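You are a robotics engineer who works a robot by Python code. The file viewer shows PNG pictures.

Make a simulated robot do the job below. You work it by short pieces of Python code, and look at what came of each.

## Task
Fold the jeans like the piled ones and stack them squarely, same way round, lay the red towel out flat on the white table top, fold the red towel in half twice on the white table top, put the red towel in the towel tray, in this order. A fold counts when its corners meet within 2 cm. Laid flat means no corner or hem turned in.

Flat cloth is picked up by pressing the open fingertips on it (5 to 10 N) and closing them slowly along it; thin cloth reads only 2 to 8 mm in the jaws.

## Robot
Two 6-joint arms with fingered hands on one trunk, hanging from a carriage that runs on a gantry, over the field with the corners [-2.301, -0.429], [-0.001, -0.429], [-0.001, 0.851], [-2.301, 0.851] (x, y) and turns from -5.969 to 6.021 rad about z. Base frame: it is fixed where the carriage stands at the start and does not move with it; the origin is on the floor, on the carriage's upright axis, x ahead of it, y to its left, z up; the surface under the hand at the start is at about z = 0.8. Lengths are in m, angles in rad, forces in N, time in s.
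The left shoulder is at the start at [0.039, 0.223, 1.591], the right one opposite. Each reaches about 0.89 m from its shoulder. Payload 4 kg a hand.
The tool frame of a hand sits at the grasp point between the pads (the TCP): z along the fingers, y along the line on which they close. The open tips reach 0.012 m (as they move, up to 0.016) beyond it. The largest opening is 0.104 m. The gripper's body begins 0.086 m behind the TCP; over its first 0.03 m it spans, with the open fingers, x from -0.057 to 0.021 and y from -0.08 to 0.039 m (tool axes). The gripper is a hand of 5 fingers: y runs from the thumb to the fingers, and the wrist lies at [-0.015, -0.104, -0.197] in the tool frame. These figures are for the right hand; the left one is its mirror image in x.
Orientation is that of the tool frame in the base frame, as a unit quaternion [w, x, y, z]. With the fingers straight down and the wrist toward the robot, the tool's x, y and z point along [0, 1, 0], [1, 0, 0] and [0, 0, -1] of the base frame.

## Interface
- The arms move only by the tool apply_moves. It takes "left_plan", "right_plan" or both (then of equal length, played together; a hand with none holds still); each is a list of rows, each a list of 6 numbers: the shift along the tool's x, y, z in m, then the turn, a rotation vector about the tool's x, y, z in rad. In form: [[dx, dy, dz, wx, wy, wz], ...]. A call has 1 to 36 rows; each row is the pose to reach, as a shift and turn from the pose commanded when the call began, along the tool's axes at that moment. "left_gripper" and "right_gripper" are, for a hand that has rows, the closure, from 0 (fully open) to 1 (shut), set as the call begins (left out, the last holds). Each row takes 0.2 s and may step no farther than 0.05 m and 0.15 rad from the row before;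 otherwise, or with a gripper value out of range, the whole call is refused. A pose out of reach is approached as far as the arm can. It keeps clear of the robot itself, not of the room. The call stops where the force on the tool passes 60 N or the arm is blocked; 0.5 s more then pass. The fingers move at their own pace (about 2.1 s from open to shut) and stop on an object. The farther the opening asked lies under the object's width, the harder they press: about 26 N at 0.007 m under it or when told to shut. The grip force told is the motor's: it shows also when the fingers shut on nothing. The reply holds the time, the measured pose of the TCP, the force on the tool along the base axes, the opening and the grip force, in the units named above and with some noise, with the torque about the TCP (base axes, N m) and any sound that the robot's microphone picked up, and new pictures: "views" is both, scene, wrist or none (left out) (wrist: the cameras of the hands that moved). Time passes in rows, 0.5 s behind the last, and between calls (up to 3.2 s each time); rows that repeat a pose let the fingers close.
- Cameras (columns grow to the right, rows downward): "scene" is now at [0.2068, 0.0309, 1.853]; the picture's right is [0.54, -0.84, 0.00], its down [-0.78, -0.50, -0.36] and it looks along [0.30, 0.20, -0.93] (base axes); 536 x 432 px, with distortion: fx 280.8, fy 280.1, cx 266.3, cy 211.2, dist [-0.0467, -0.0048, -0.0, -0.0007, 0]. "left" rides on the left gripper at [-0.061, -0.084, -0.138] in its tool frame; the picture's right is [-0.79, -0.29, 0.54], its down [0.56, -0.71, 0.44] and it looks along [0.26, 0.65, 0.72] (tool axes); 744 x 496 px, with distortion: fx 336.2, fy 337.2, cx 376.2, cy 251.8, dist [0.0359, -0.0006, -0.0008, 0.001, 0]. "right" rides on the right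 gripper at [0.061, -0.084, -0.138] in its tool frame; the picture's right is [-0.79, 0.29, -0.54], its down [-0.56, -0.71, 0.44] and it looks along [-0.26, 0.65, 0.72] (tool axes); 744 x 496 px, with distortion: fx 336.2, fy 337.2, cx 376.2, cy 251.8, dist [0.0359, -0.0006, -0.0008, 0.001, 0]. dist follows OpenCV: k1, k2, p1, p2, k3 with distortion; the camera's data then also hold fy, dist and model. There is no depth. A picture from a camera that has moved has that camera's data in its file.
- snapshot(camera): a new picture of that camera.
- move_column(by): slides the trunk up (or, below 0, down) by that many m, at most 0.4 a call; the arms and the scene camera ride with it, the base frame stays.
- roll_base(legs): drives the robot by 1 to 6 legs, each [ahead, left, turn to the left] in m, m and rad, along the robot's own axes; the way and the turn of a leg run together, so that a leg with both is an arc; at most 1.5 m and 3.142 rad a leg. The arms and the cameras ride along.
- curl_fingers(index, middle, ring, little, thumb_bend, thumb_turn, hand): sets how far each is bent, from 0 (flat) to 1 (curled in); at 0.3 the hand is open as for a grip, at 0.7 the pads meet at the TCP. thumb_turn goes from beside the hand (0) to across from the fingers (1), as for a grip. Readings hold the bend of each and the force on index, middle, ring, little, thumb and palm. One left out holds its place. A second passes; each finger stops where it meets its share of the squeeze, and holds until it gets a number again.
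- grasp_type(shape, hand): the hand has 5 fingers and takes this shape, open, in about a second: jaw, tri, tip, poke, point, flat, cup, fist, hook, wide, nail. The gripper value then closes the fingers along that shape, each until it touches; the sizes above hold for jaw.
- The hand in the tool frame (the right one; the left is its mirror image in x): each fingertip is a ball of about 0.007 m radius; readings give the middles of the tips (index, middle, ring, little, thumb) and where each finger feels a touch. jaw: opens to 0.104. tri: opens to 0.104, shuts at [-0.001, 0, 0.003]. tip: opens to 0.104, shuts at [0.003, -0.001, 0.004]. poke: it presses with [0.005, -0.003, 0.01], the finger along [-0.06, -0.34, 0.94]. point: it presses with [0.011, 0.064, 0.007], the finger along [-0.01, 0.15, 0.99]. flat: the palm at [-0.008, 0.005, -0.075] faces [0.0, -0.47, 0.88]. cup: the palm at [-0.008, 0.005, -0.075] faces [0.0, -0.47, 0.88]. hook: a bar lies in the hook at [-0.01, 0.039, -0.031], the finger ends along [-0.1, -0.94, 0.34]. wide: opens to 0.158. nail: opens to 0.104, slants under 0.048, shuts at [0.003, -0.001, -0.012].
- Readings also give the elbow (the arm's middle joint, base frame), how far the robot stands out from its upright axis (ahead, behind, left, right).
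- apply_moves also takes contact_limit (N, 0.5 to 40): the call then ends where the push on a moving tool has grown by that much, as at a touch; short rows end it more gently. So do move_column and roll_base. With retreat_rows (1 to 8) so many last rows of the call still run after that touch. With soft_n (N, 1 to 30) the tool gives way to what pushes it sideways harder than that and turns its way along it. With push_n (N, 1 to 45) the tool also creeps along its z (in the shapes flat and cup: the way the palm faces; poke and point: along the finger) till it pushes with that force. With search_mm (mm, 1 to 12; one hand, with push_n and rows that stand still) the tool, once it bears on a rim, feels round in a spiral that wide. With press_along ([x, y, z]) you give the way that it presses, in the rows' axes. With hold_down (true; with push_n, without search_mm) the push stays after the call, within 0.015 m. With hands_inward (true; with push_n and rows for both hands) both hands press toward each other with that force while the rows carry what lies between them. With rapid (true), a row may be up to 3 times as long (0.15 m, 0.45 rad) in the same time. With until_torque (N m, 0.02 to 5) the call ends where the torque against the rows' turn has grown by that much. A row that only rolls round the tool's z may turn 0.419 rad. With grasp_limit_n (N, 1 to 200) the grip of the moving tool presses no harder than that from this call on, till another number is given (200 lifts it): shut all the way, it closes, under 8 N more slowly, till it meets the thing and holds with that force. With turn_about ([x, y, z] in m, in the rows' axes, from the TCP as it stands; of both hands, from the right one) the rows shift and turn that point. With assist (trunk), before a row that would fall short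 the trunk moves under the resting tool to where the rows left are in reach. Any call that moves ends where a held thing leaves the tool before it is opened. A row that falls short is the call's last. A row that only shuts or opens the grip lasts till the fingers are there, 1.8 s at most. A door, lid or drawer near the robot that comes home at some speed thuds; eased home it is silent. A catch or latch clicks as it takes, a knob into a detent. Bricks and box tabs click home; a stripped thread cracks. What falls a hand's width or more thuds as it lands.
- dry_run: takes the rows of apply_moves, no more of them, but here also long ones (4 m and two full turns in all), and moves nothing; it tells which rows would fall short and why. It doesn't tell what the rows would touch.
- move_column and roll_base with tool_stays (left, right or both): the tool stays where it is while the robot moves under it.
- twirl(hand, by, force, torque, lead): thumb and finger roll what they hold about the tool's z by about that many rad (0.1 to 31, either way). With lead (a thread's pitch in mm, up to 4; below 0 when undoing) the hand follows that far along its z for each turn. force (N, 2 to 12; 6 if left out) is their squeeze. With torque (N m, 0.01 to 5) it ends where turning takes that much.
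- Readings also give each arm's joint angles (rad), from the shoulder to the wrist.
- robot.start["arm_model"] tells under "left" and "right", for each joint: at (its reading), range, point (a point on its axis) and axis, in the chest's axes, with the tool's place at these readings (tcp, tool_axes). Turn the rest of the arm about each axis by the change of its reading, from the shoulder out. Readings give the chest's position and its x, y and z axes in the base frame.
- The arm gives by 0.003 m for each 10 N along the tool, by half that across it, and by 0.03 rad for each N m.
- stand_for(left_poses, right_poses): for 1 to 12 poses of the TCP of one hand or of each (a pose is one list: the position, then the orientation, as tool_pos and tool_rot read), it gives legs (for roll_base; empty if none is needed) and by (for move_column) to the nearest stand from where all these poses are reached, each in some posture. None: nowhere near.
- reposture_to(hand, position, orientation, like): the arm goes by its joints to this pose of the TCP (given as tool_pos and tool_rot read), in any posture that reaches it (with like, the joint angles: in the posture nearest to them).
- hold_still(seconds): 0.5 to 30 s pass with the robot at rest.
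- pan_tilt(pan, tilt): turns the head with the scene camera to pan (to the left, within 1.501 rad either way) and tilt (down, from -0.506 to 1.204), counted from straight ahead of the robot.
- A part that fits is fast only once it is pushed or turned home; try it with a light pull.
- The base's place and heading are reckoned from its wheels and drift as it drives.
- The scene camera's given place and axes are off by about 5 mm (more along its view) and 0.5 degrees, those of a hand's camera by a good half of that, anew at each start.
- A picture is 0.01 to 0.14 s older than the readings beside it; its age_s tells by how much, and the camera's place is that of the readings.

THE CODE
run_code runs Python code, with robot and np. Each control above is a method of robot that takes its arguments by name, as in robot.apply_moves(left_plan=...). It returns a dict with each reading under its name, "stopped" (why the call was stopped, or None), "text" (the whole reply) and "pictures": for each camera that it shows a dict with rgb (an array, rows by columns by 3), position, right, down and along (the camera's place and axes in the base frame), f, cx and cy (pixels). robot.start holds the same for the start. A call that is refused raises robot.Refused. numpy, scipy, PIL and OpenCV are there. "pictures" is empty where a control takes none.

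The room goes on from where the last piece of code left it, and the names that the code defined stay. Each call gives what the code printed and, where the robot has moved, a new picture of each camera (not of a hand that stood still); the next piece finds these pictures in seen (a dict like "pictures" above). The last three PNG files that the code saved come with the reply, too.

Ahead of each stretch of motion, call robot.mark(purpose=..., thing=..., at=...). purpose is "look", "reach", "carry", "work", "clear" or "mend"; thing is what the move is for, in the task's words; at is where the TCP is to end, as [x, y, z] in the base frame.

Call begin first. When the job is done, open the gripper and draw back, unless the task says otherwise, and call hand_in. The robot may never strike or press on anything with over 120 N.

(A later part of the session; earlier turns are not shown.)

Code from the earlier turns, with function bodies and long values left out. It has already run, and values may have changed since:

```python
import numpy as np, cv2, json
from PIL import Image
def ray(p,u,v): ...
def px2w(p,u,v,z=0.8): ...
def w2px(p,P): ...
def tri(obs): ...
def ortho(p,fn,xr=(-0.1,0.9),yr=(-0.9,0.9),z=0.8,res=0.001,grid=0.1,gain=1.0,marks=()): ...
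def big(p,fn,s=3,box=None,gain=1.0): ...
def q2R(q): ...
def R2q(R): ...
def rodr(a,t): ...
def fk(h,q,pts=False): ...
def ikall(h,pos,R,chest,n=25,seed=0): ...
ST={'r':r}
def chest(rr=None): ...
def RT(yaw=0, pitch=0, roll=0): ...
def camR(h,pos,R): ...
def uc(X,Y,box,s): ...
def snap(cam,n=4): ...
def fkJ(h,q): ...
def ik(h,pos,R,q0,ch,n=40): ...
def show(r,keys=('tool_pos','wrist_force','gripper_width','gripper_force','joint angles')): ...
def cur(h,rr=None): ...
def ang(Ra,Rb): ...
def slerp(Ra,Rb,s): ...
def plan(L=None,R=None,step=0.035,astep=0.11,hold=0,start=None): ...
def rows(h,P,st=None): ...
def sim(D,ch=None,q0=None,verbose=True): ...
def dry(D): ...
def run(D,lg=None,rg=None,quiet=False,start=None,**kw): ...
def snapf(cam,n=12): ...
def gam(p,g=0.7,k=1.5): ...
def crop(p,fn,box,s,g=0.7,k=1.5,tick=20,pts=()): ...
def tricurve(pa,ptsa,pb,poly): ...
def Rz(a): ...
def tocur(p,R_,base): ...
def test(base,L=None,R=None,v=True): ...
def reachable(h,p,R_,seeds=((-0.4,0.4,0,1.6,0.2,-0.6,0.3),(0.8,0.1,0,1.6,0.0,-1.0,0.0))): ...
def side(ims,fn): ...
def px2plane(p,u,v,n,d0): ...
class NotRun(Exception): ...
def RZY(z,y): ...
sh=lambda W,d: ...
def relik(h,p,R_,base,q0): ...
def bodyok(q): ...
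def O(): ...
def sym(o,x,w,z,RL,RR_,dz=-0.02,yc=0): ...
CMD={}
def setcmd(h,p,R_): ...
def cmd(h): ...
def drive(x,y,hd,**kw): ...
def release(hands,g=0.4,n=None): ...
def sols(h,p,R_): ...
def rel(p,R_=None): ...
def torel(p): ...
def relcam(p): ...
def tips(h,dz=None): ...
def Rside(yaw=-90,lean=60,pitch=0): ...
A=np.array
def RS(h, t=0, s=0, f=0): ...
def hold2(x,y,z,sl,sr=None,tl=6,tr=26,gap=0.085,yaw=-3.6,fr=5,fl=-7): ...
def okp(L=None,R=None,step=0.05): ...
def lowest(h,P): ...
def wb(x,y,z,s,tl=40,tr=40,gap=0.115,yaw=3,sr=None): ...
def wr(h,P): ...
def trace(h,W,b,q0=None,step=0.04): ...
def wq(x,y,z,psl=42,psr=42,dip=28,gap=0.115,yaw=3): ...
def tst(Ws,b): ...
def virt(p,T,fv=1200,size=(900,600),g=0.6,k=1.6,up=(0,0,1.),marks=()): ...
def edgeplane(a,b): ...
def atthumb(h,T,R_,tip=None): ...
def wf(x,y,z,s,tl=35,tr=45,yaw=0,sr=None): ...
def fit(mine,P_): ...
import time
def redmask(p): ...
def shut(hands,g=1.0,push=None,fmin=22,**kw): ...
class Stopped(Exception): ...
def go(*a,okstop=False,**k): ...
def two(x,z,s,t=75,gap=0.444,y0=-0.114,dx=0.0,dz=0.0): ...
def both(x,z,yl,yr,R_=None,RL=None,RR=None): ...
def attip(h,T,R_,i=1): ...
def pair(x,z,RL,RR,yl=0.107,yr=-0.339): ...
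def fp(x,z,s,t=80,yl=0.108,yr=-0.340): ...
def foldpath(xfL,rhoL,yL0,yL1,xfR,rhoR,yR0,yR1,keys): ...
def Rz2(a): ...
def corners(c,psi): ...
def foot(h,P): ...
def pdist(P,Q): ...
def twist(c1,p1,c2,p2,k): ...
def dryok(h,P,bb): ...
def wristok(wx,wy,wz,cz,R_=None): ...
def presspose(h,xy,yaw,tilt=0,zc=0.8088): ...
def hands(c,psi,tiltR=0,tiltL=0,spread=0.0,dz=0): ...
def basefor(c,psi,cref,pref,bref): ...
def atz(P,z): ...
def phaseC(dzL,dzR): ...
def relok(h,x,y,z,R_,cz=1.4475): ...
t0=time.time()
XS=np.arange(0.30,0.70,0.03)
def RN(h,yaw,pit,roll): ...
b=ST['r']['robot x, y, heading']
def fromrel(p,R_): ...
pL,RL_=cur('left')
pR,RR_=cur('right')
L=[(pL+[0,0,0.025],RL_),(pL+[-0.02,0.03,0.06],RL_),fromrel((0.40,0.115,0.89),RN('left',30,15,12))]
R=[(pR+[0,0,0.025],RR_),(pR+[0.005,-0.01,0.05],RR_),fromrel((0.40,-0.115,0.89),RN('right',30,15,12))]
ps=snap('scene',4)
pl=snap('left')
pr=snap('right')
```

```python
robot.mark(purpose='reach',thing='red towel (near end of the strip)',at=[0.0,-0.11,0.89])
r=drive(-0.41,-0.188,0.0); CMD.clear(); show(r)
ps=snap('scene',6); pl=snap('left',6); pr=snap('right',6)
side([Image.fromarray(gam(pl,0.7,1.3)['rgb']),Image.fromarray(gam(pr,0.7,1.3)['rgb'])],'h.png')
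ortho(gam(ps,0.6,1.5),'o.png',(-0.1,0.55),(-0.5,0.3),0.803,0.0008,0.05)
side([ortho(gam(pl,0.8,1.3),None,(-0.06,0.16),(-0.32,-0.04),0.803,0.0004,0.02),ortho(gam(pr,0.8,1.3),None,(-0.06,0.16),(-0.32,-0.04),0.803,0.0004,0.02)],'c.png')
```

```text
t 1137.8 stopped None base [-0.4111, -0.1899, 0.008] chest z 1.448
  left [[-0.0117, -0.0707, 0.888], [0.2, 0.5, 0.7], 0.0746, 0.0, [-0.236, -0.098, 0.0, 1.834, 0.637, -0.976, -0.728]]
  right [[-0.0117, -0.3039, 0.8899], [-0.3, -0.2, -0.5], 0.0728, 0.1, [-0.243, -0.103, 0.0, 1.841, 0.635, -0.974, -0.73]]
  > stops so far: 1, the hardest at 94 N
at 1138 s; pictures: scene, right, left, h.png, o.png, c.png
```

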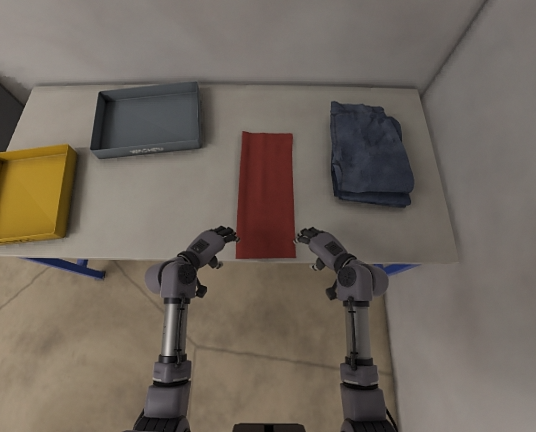

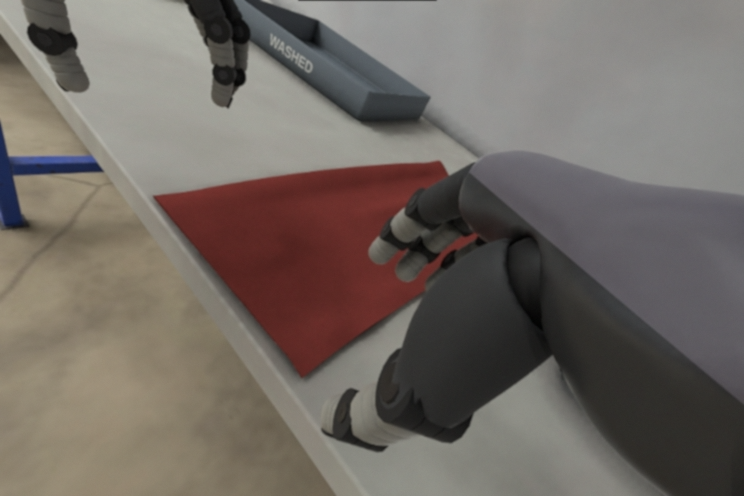

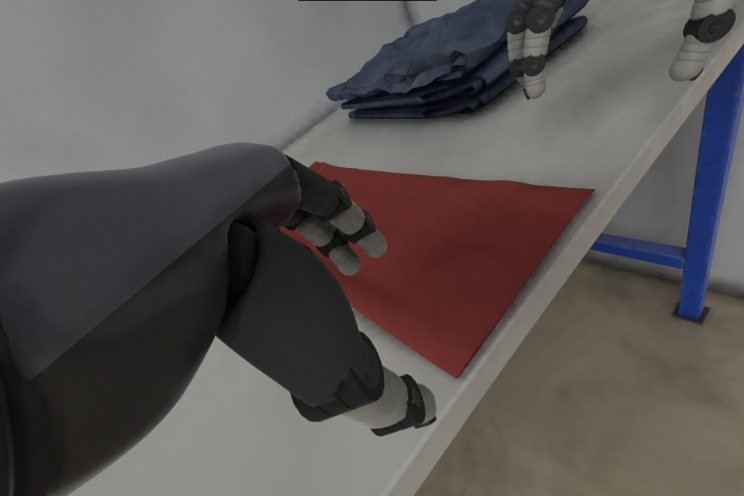

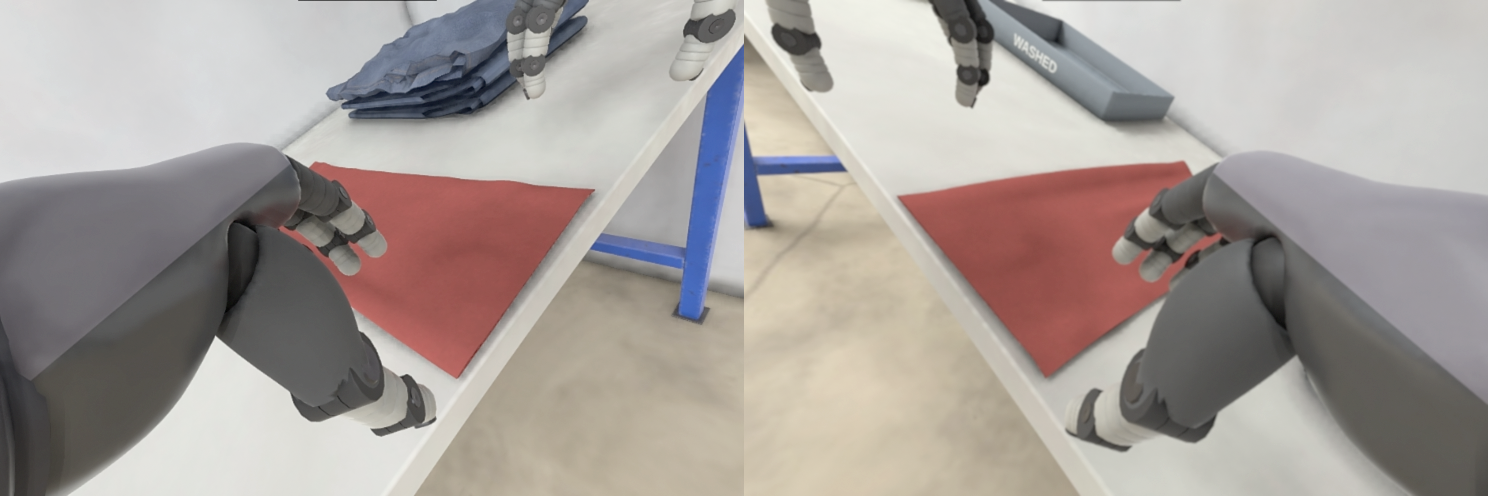

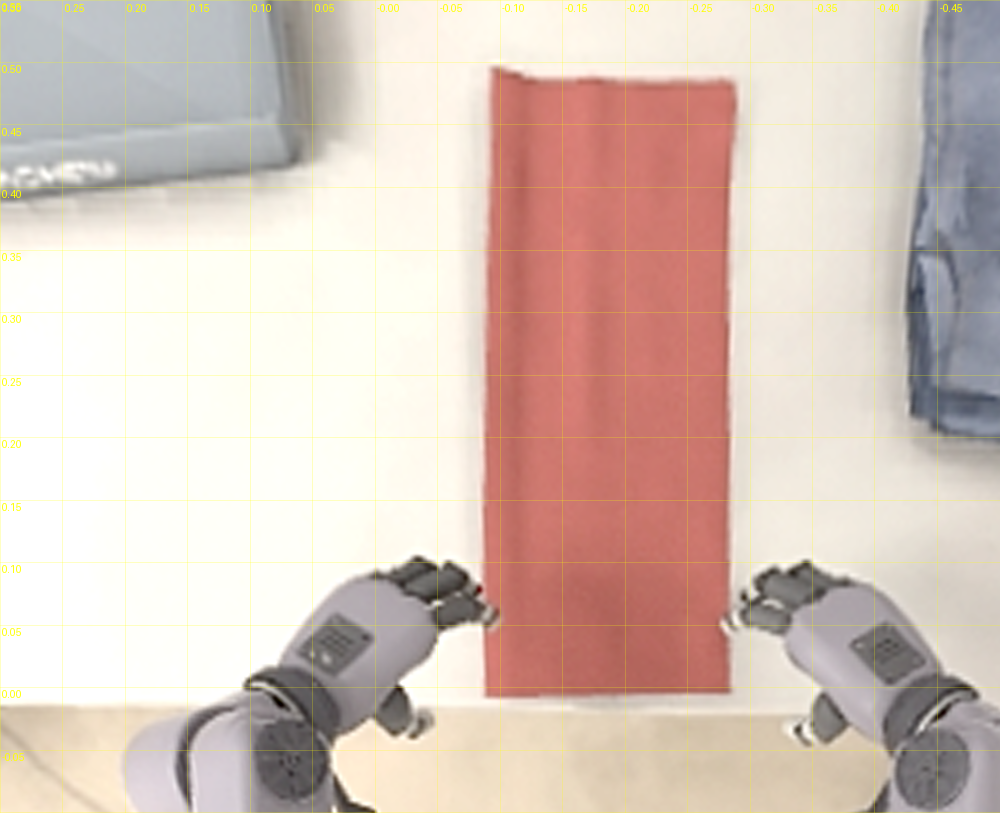

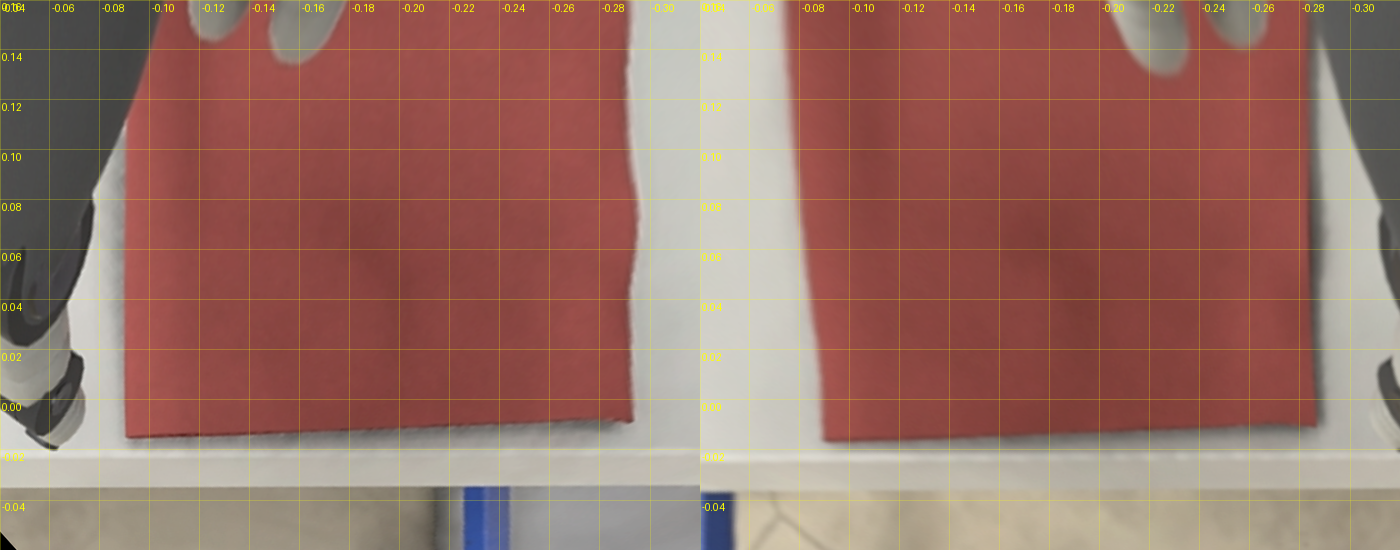

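```python
T5={'left':A([[-0.0088,0.0332,0.0047],[0.0111,0.0327,0.0034],[0.029,0.0329,0.0],[0.0502,0.034,-0.0123],[0,-0.0355,0.0027]])}
T5['right']=T5['left']*[-1,1,1]
def bythumb(h,T,R_,ty=-0.0355): return (A(T,float)-R_@A([0,ty,0.0027]),R_)
YL,YR=-0.110,-0.266
def scoop(x,z,pit,ty=-0.0355,yaw=30,roll=12,yl=None,yr=None):
    return bythumb('left',(x,YL if yl is None else yl,z),RN('left',yaw,pit,roll),ty),bythumb('right',(x,YR if yr is None else yr,z),RN('right',yaw,pit,roll),ty)
for nm,w in (('press',scoop(-0.0375,0.794,15,yl=-0.101,yr=-0.275)),('drag',scoop(-0.066,0.794,15,yl=-0.101,yr=-0.275)),('s1',scoop(-0.056,0.785,30)),('s2',scoop(-0.033,0.785,30)),('s3',scoop(-0.033,0.808,30)),('pinch',scoop(-0.023,0.815,15,ty=-0.007))):
    print(nm,okp([w[0]],[w[1]])[:110]); print('   TCP',np.round(w[0][0],3),np.round(w[1][0],3),'R tips',np.round(w[1][0]+T5['right']@w[1][1].T,3).tolist())
side([crop(pl,None,(540,160,620,230),8,g=0.6,k=1.4),crop(pr,None,(265,330,345,400),8,g=0.6,k=1.4)],'a.png')
```

```text
press every row is in reach
   TCP [-0.008 -0.117  0.806] [-0.008 -0.259  0.806] R tips [[0.015, -0.234, 0.812], [0.026, -0.251, 0.809], [0.035, -0.267, 0.808], [0.046, -0.287, 0.816], [-0.038, -0.275, 0.794]]
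drag every row is in reach
   TCP [-0.037 -0.117  0.806] [-0.037 -0.259  0.806] R tips [[-0.013, -0.234, 0.812], [-0.003, -0.251, 0.809], [0.006, -0.267, 0.808], [0.017, -0.287, 0.816], [-0.066, -0.275, 0.794]]
s1 every row is in reach
   TCP [-0.03  -0.124  0.805] [-0.03  -0.252  0.805] R tips [[-0.009, -0.228, 0.819], [0.002, -0.245, 0.817], [0.011, -0.261, 0.816], [0.02, -0.282, 0.823], [-0.056, -0.266, 0.785]]
s2 every row is in reach
   TCP [-0.007 -0.124  0.805] [-0.007 -0.252  0.805] R tips [[0.014, -0.228, 0.819], [0.025, -0.245, 0.817], [0.034, -0.261, 0.816], [0.043, -0.282, 0.823], [-0.033, -0.266, 0.785]]
s3 every row is in reach
   TCP [-0.007 -0.124  0.828] [-0.007 -0.252  0.828] R tips [[0.014, -0.228, 0.842], [0.025, -0.245, 0.84], [0.034, -0.261, 0.839], [0.043, -0.282, 0.846], [-0.033, -0.266, 0.808]]
pinch every row is in reach
   TCP [-0.017 -0.113  0.819] [-0.017 -0.263  0.819] R tips [[0.006, -0.239, 0.825], [0.016, -0.256, 0.822], [0.026, -0.271, 0.822], [0.036, -0.292, 0.83], [-0.047, -0.28, 0.808]]
at 1138 s; pictures: scene, a.png
```

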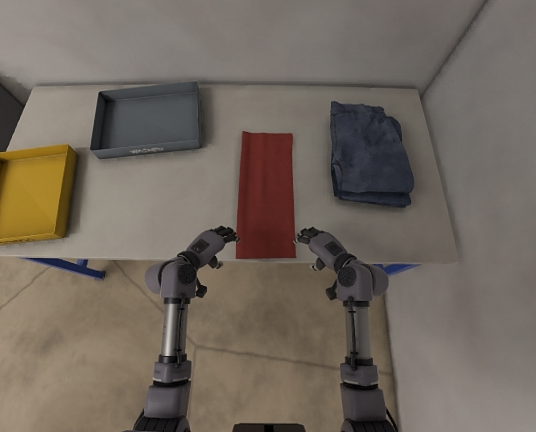

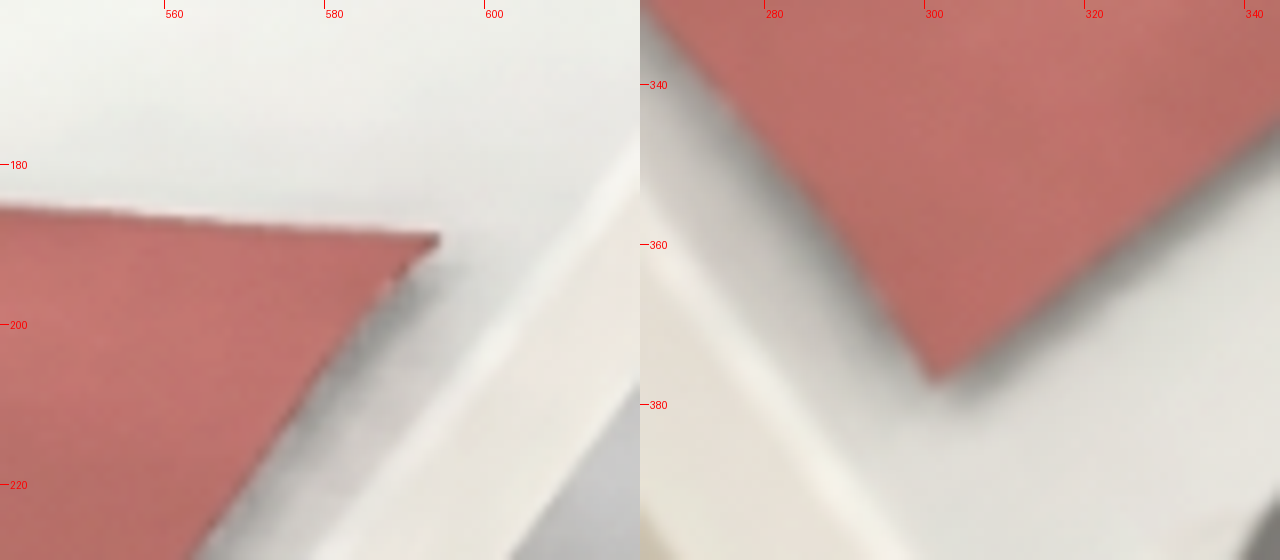

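```python
Wp=[scoop(-0.040,0.83,15,yl=-0.095,yr=-0.281),scoop(-0.039,0.7975,15,yl=-0.101,yr=-0.275)]
r=go([w[0] for w in Wp],[w[1] for w in Wp],step=0.02,lg=0.5,rg=0.5)
w=scoop(-0.039,0.7945,15,yl=-0.101,yr=-0.275)
pa=(w[0][1].T@[0,0,-1]+w[1][1].T@[0,0,-1])/2; pa=list(pa/np.linalg.norm(pa)); print(pa)
r=go([w[0]],[w[1]],step=0.01,hold=2,push_n=4.5,press_along=pa)
pL,RL_=cmd('left'); pR,RR_=cmd('right')
r=go([(A(pL)+[-0.028,0,0],w[0][1])],[(A(pR)+[-0.030,0,0],w[1][1])],step=0.006,hold=1,push_n=4.5,press_along=pa)
pl=snap('left'); pr=snap('right')
side([Image.fromarray(gam(pl,0.7,1.3)['rgb']),Image.fromarray(gam(pr,0.7,1.3)['rgb'])],'h.png')
side([ortho(gam(pl,0.8,1.3),None,(-0.08,0.12),(-0.32,-0.04),0.803,0.0004,0.02),ortho(gam(pr,0.8,1.3),None,(-0.08,0.12),(-0.32,-0.04),0.803,0.0004,0.02)],'c.png')
print(np.round(tips('left'),3)); print(np.round(tips('right'),3))
```

```text
t 1139.3 stopped None base [-0.4113, -0.1902, 0.008] chest z 1.4481
  left [[-0.0089, -0.1174, 0.8097], [0.3, -0.1, 0.4], 0.0507, 0.0, [-0.161, -0.175, 0.0, 1.508, 0.695, -0.768, -0.937]]
  right [[-0.0091, -0.2585, 0.8076], [0.2, -0.5, 0.5], 0.0516, 0.1, [-0.162, -0.182, 0.0, 1.506, 0.679, -0.766, -0.93]]
  > left joints allow a turn about the tool's z of: [2.269, 0.0]
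  > right joints allow a turn about the tool's z of: [0.0, -2.269]
  > stops so far: 1, the hardest at 94 N
[np.float64(0.0), np.float64(-0.2642017145825953), np.float64(0.9644674458018875)]
t 1140.3 stopped None base [-0.4113, -0.1902, 0.008] chest z 1.448
  left [[-0.009, -0.1181, 0.8051], [-0.6, 0.1, 4.2], 0.0519, 0.0, [-0.161, -0.173, 0.0, 1.494, 0.712, -0.752, -0.958]]
  right [[-0.0089, -0.2585, 0.8061], [0.0, 0.0, 4.6], 0.0522, 0.0, [-0.162, -0.178, 0.0, 1.499, 0.696, -0.752, -0.951]]
  > left joints allow a turn about the tool's z of: [2.269, 0.0]
  > right joints allow a turn about the tool's z of: [0.0, -2.269]
  > stops so far: 1, the hardest at 94 N
t 1142.0 stopped None base [-0.4113, -0.1902, 0.008] chest z 1.4481
  left [[-0.0356, -0.1161, 0.807], [-0.3, -0.8, 5.7], 0.0518, 0.0, [-0.232, -0.185, 0.0, 1.564, 0.688, -0.771, -0.956]]
  right [[-0.0377, -0.26, 0.8059], [0.9, -0.3, 4.3], 0.0516, 0.1, [-0.241, -0.187, 0.0, 1.571, 0.693, -0.763, -0.96]]
  > left joints allow a turn about the tool's z of: [1.92, 0.0]
  > right joints allow a turn about the tool's z of: [0.0, -1.92]
  > stops so far: 1, the hardest at 94 N
[[-0.012 -0.14   0.813]
 [-0.003 -0.125  0.809]
 [ 0.007 -0.108  0.809]
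 [ 0.018 -0.087  0.817]
 [-0.064 -0.101  0.796]]
[[-0.015 -0.235  0.813]
 [-0.003 -0.251  0.809]
 [ 0.006 -0.267  0.809]
 [ 0.016 -0.289  0.816]
 [-0.066 -0.274  0.795]]
at 1142 s; pictures: scene, right, left, h.png, c.png
```

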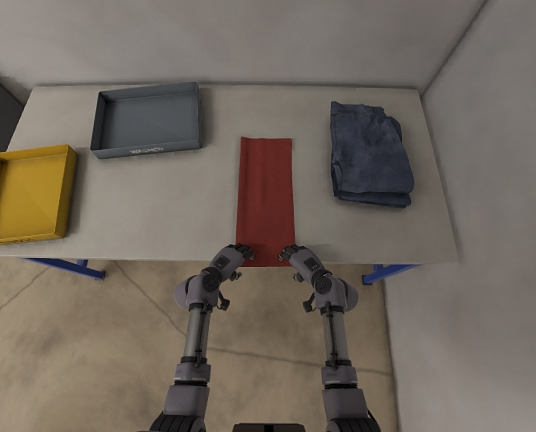

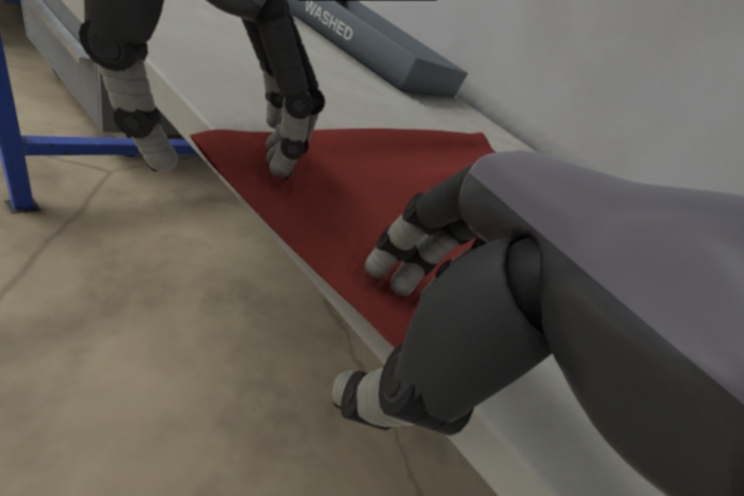

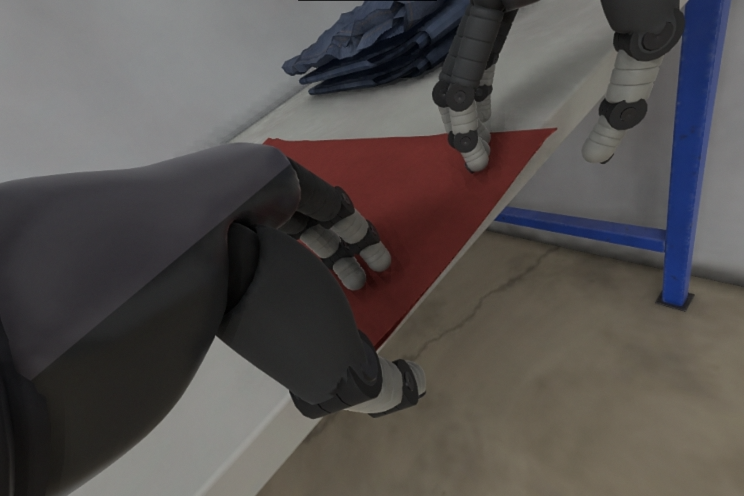

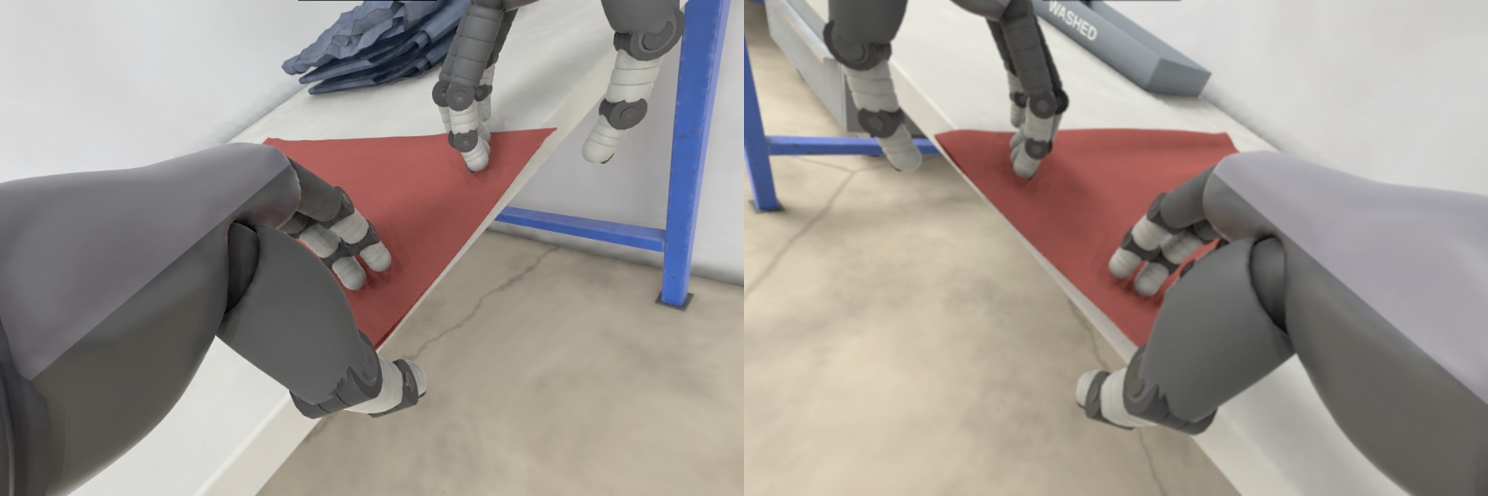

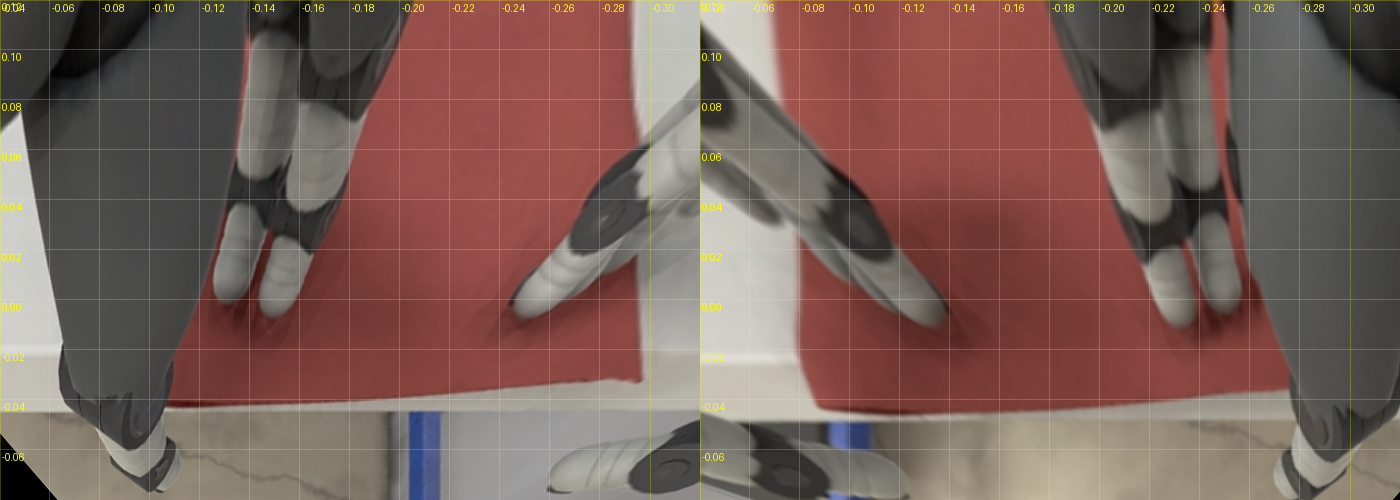

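```python
Wp=[scoop(-0.066,0.797,19,yl=-0.103,yr=-0.273),scoop(-0.056,0.785,30),scoop(-0.0335,0.785,30),scoop(-0.033,0.797,30),scoop(-0.033,0.809,30)]
r=go([w[0] for w in Wp],[w[1] for w in Wp],step=0.012,hold=1)
pl=snap('left'); pr=snap('right')
side([crop(pl,None,(300,60,700,440),1.9,g=0.6,k=1.4),crop(pr,None,(50,60,450,440),1.9,g=0.6,k=1.4)],'h.png')
print(np.round(tips('left'),3)); print(np.round(tips('right'),3))
```

```text
t 1144.3 stopped None base [-0.4113, -0.1902, 0.008] chest z 1.448
  left [[-0.0102, -0.1263, 0.8269], [0.3, -0.2, 0.1], 0.052, 0.0, [-0.215, -0.094, 0.0, 1.524, 1.173, -0.681, -1.302]]
  right [[-0.0093, -0.2515, 0.8282], [-0.5, -0.3, 0.9], 0.0514, 0.1, [-0.223, -0.099, 0.0, 1.534, 1.168, -0.677, -1.295]]
  > left joints allow a turn about the tool's z of: [2.094, -0.175]
  > right joints allow a turn about the tool's z of: [0.175, -2.094]
  > stops so far: 1, the hardest at 94 N
[[ 0.011 -0.149  0.841]
 [ 0.021 -0.134  0.839]
 [ 0.031 -0.117  0.837]
 [ 0.04  -0.095  0.845]
 [-0.035 -0.113  0.808]]
[[ 0.011 -0.228  0.843]
 [ 0.023 -0.244  0.839]
 [ 0.032 -0.26   0.838]
 [ 0.041 -0.282  0.845]
 [-0.034 -0.264  0.809]]
at 1144 s; pictures: scene, right, left, h.png
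```

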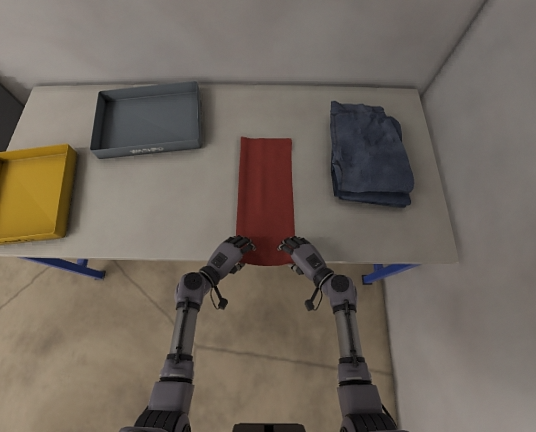

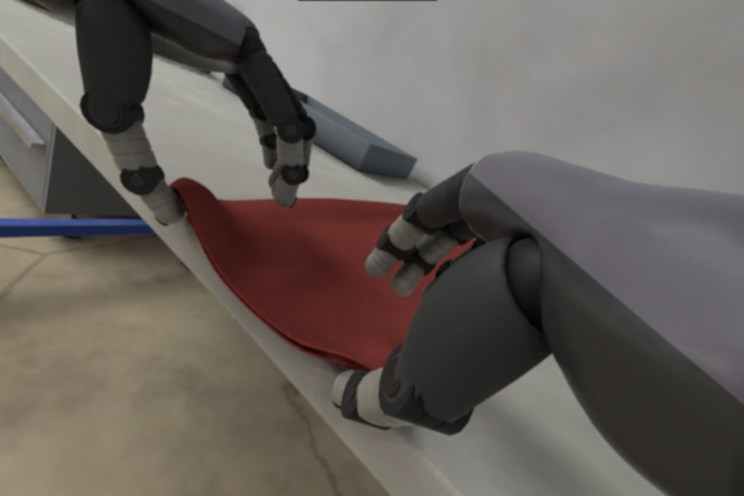

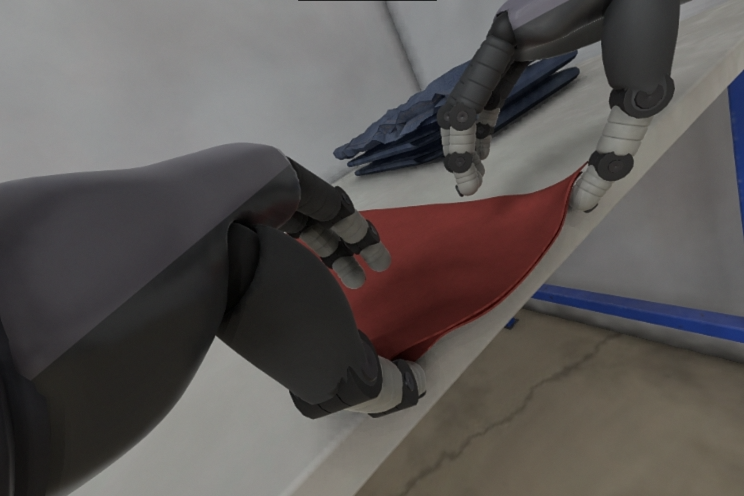

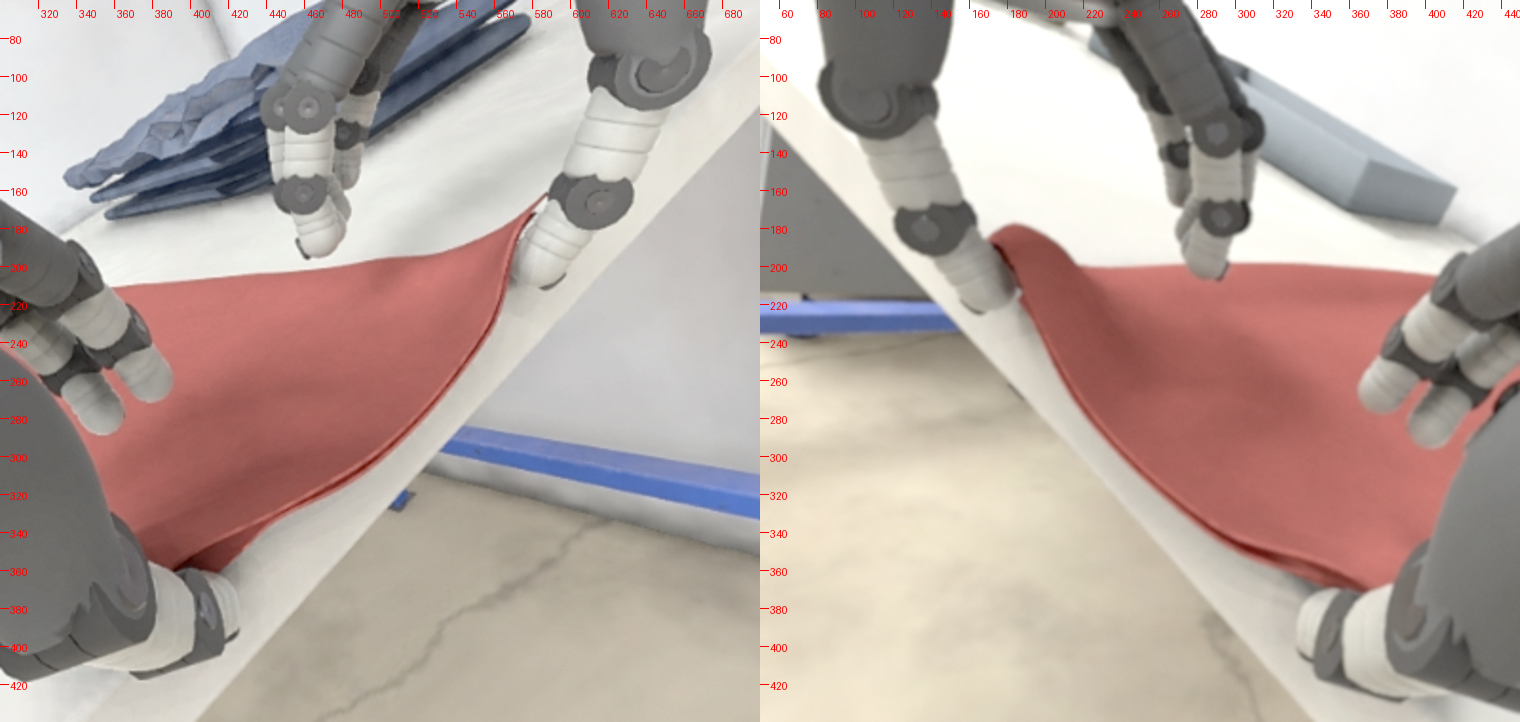

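```python
Wp=[]
for k in range(1,8):
    f=k/7; Wp.append(scoop(-0.033+0.011*f,0.809+0.006*f,30-12*f,ty=-0.0355+0.0285*f))
r=go([w[0] for w in Wp],[w[1] for w in Wp],step=0.02,hold=2,lg=1.0,rg=1.0,grasp_limit_n=15)
for i in range(3):
    if min(ST['r']['left_gripper_force'],ST['r']['right_gripper_force'])<14: ST['r']=robot.hold_still(seconds=0.6)
show(ST['r'])
pl=snap('left'); pr=snap('right')
side([crop(pl,None,(300,60,700,440),1.9,g=0.6,k=1.4),crop(pr,None,(50,60,450,440),1.9,g=0.6,k=1.4)],'h.png')
print(np.round(tips('left'),3)); print(np.round(tips('right'),3))
```

```text
t 1145.6 stopped None base [-0.4113, -0.1902, 0.008] chest z 1.448
  left [[-0.0185, -0.1142, 0.8176], [0.2, 0.0, -0.3], 0.0241, 0.1, [-0.204, -0.154, 0.0, 1.562, 0.771, -0.766, -0.986]]
  right [[-0.0189, -0.263, 0.819], [-0.3, 0.2, -0.6], 0.0249, 0.1, [-0.209, -0.161, 0.0, 1.574, 0.754, -0.77, -0.967]]
  > left joints allow a turn about the tool's z of: [2.094, 0.0]
  > right joints allow a turn about the tool's z of: [0.0, -2.094]
  > stops so far: 1, the hardest at 94 N
t 1147.4 stopped None base [-0.4113, -0.1902, 0.008] chest z 1.448
  left [[-0.0183, -0.1143, 0.8178], [0.3, -0.4, 1.5], 0.0, 14.6, [-0.204, -0.155, 0.0, 1.564, 0.771, -0.766, -0.986]]
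  right [[-0.0188, -0.2629, 0.8193], [-0.2, 0.4, 1.1], 0.0, 14.7, [-0.211, -0.161, 0.0, 1.576, 0.754, -0.77, -0.967]]
  > stops so far: 1, the hardest at 94 N
[[-0.019 -0.122  0.816]
 [-0.01  -0.109  0.811]
 [-0.003 -0.093  0.812]
 [ 0.004 -0.076  0.82 ]
 [-0.024 -0.112  0.811]]
[[-0.017 -0.254  0.817]
 [-0.009 -0.268  0.813]
 [-0.005 -0.284  0.814]
 [ 0.004 -0.301  0.822]
 [-0.026 -0.266  0.812]]
at 1147 s; pictures: scene, right, left, h.png
```

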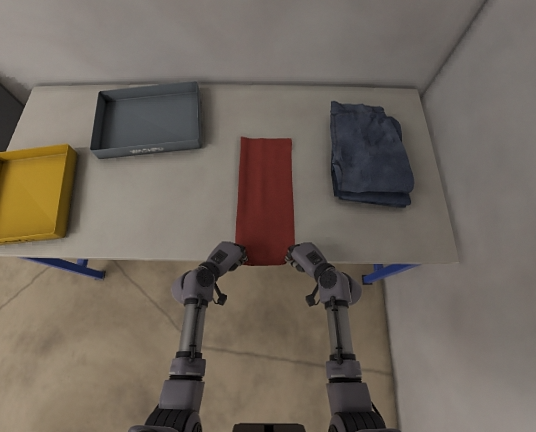

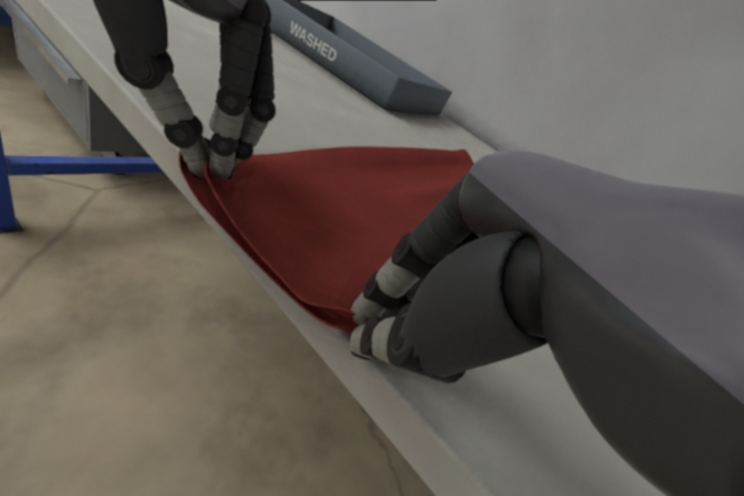

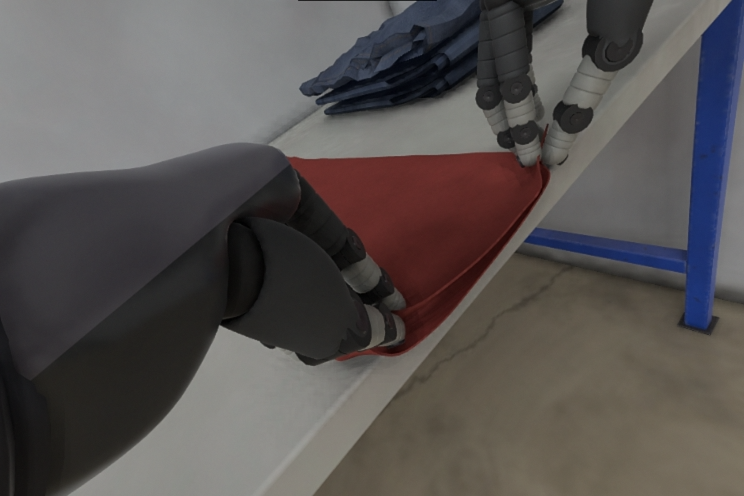

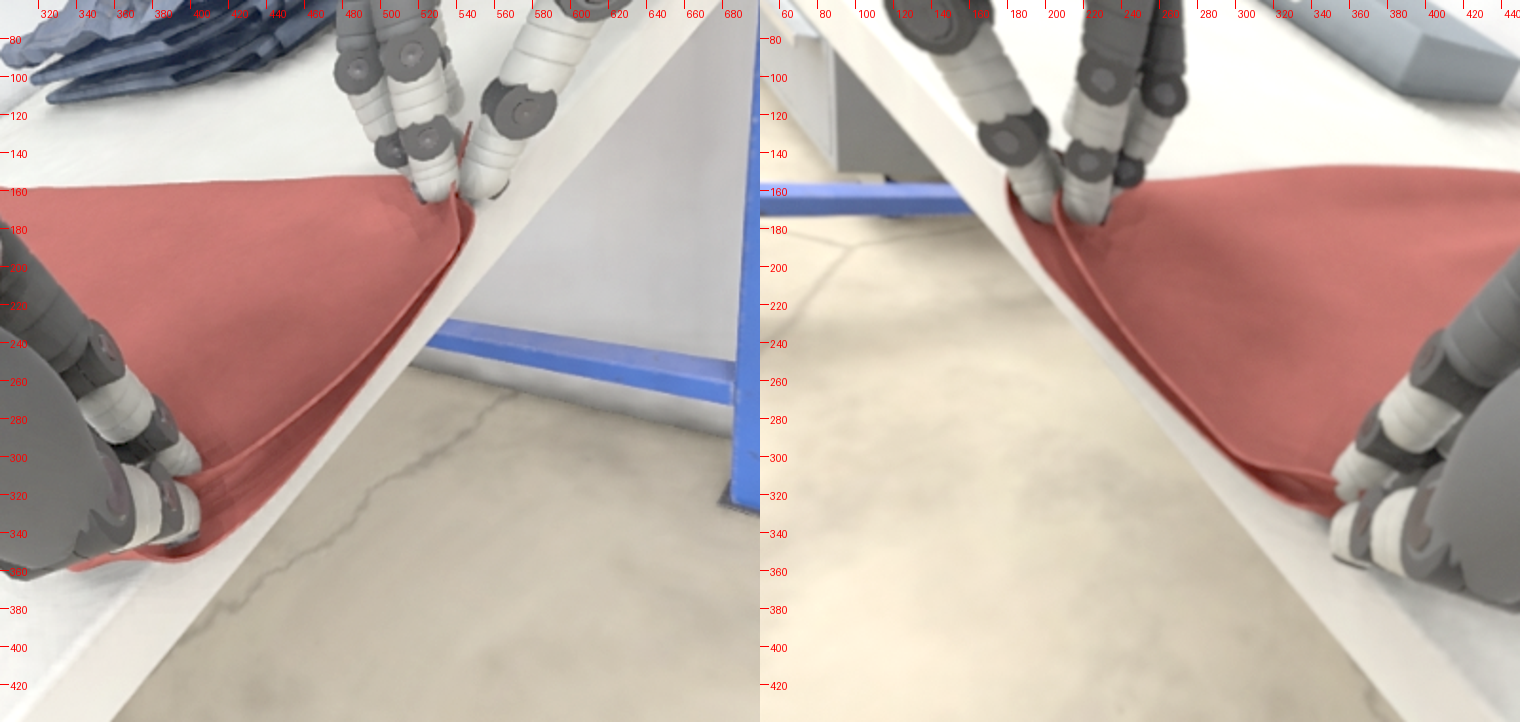

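```python
pl=snap('left',10); pr=snap('right',10)
side([crop(pl,None,(500,105,590,205),8,g=0.55,k=1.5,tick=10),crop(pr,None,(300,275,400,375),8,g=0.55,k=1.5,tick=10)],'a.png')
side([crop(pr,None,(165,115,255,215),8,g=0.55,k=1.5,tick=10),crop(pl,None,(330,275,440,375),8,g=0.55,k=1.5,tick=10)],'b.png')
```

```text
at 1147 s; pictures: a.png, b.png
```

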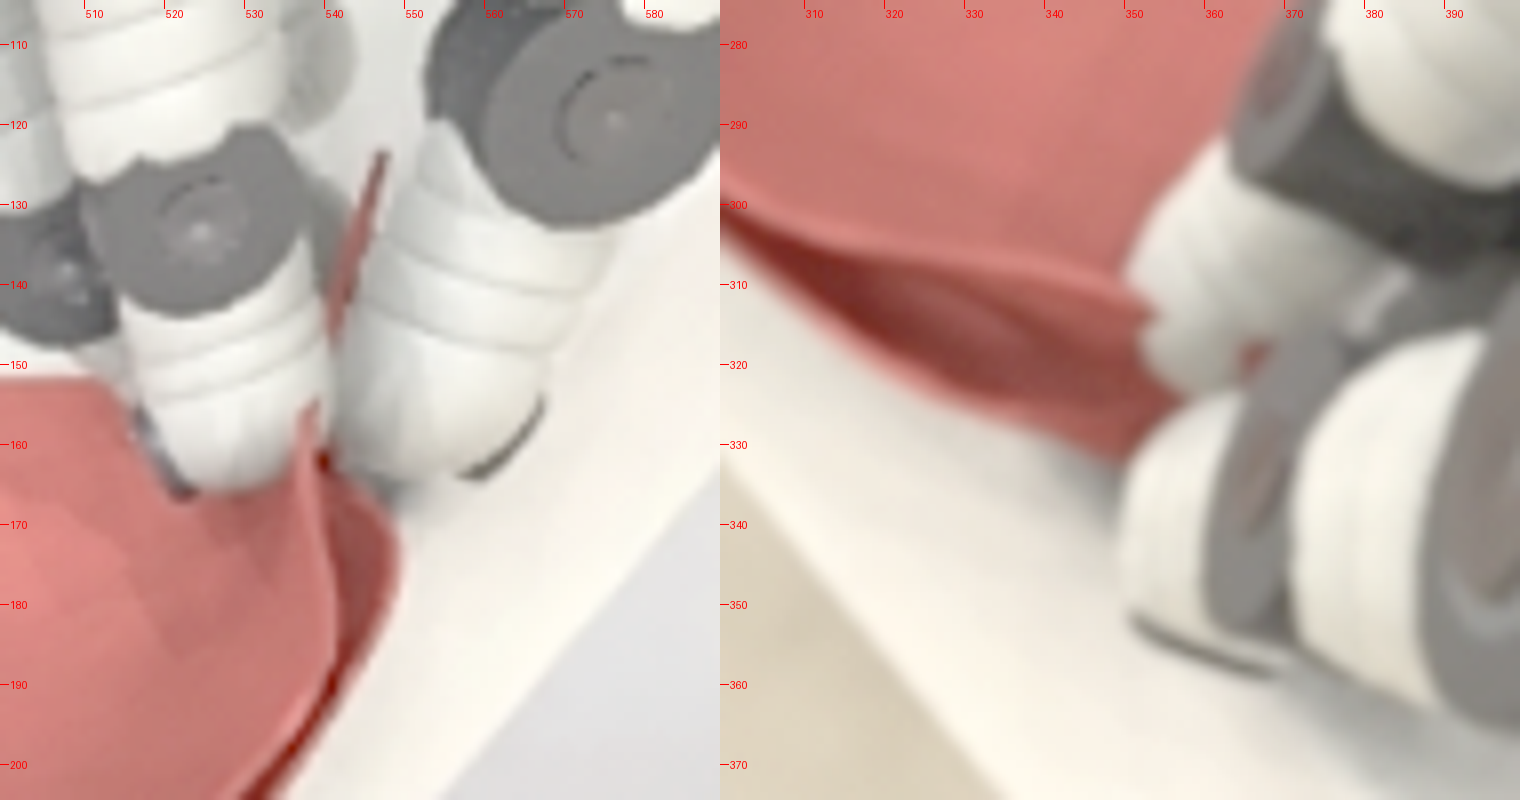

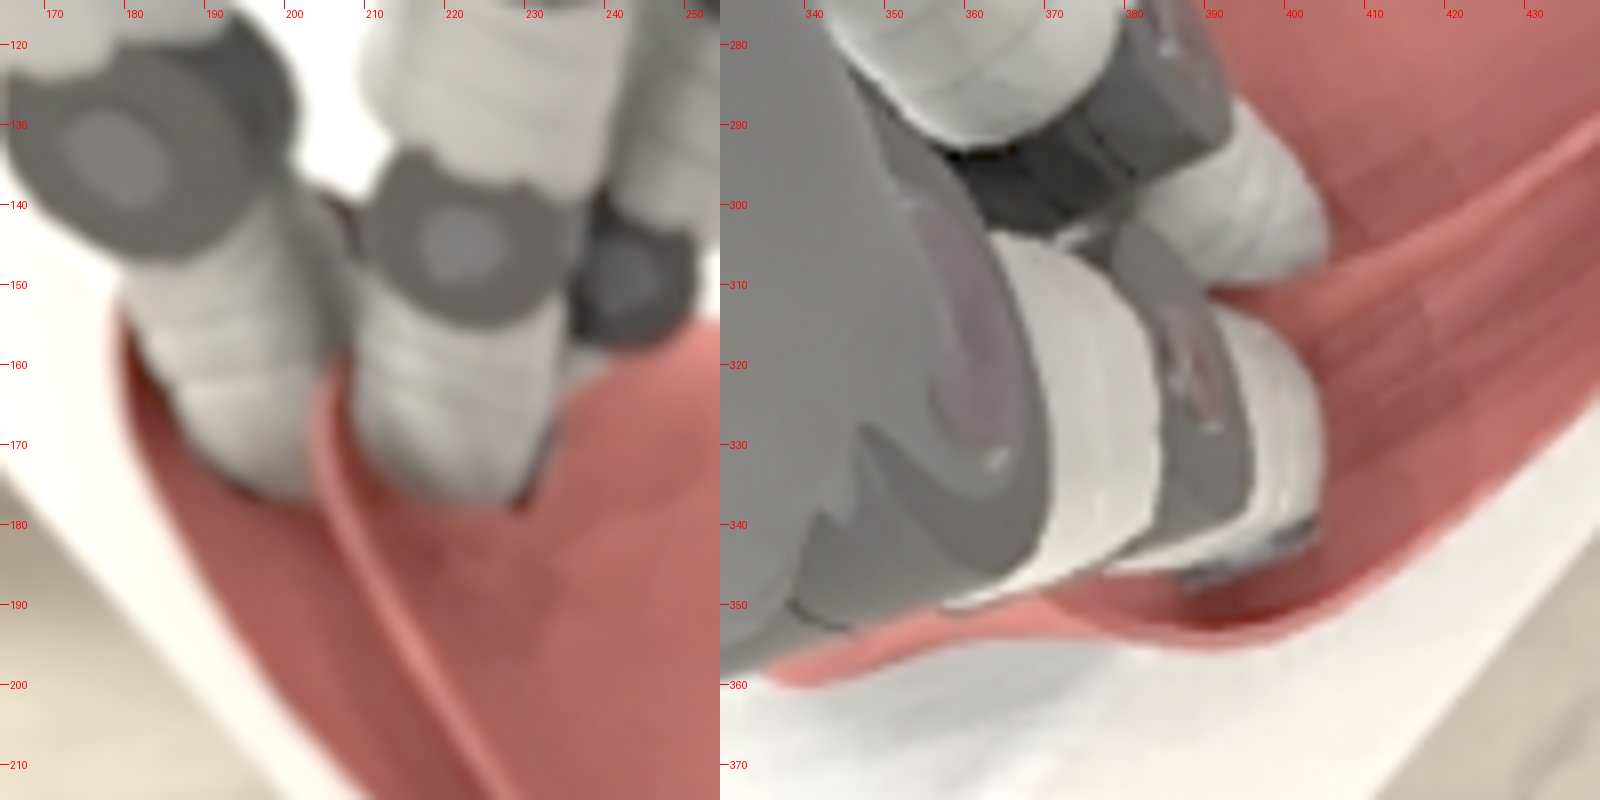

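```python
robot.mark(purpose='work',thing='red towel (second fold)',at=[0.41,-0.113,0.828])
def np2(x,z,yaw,pit,roll,yl=-0.113,yr=-0.264,dx=0.0): return (A([x+dx,yl,z]),RN('left',yaw,pit,roll)),(A([x-dx,yr,z]),RN('right',yaw,pit,roll))
Wp=[np2(-0.026,0.828,27,18,16),np2(-0.034,0.85,20,18,24)]
print(okp([w[0] for w in Wp],[w[1] for w in Wp]))
r=go([w[0] for w in Wp],[w[1] for w in Wp],step=0.01,astep=0.06,hold=1)
pl=snap('left',6); pr=snap('right',6); ps=snap('scene',6)
side([crop(pl,None,(300,60,700,440),1.9,g=0.6,k=1.4),crop(pr,None,(50,60,450,440),1.9,g=0.6,k=1.4)],'h.png')
ortho(gam(ps,0.6,1.5),'o.png',(-0.1,0.55),(-0.5,0.1),0.803,0.0008,0.05)
```

```text
every row is in reach
t 1148.7 stopped None base [-0.4113, -0.1902, 0.008] chest z 1.448
  left [[-0.0364, -0.1139, 0.8469], [-0.5, -0.4, 0.9], 0.0, 14.6, [-0.283, -0.124, 0.0, 1.691, 0.857, -0.799, -0.78]]
  right [[-0.037, -0.2629, 0.8485], [0.8, 0.0, 0.0], 0.0, 14.8, [-0.29, -0.133, 0.0, 1.703, 0.836, -0.796, -0.764]]
  > left joints allow a turn about the tool's z of: [2.443, -0.175]
  > right joints allow a turn about the tool's z of: [0.175, -2.443]
  > stops so far: 1, the hardest at 94 N
at 1149 s; pictures: scene, right, left, h.png, o.png
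```

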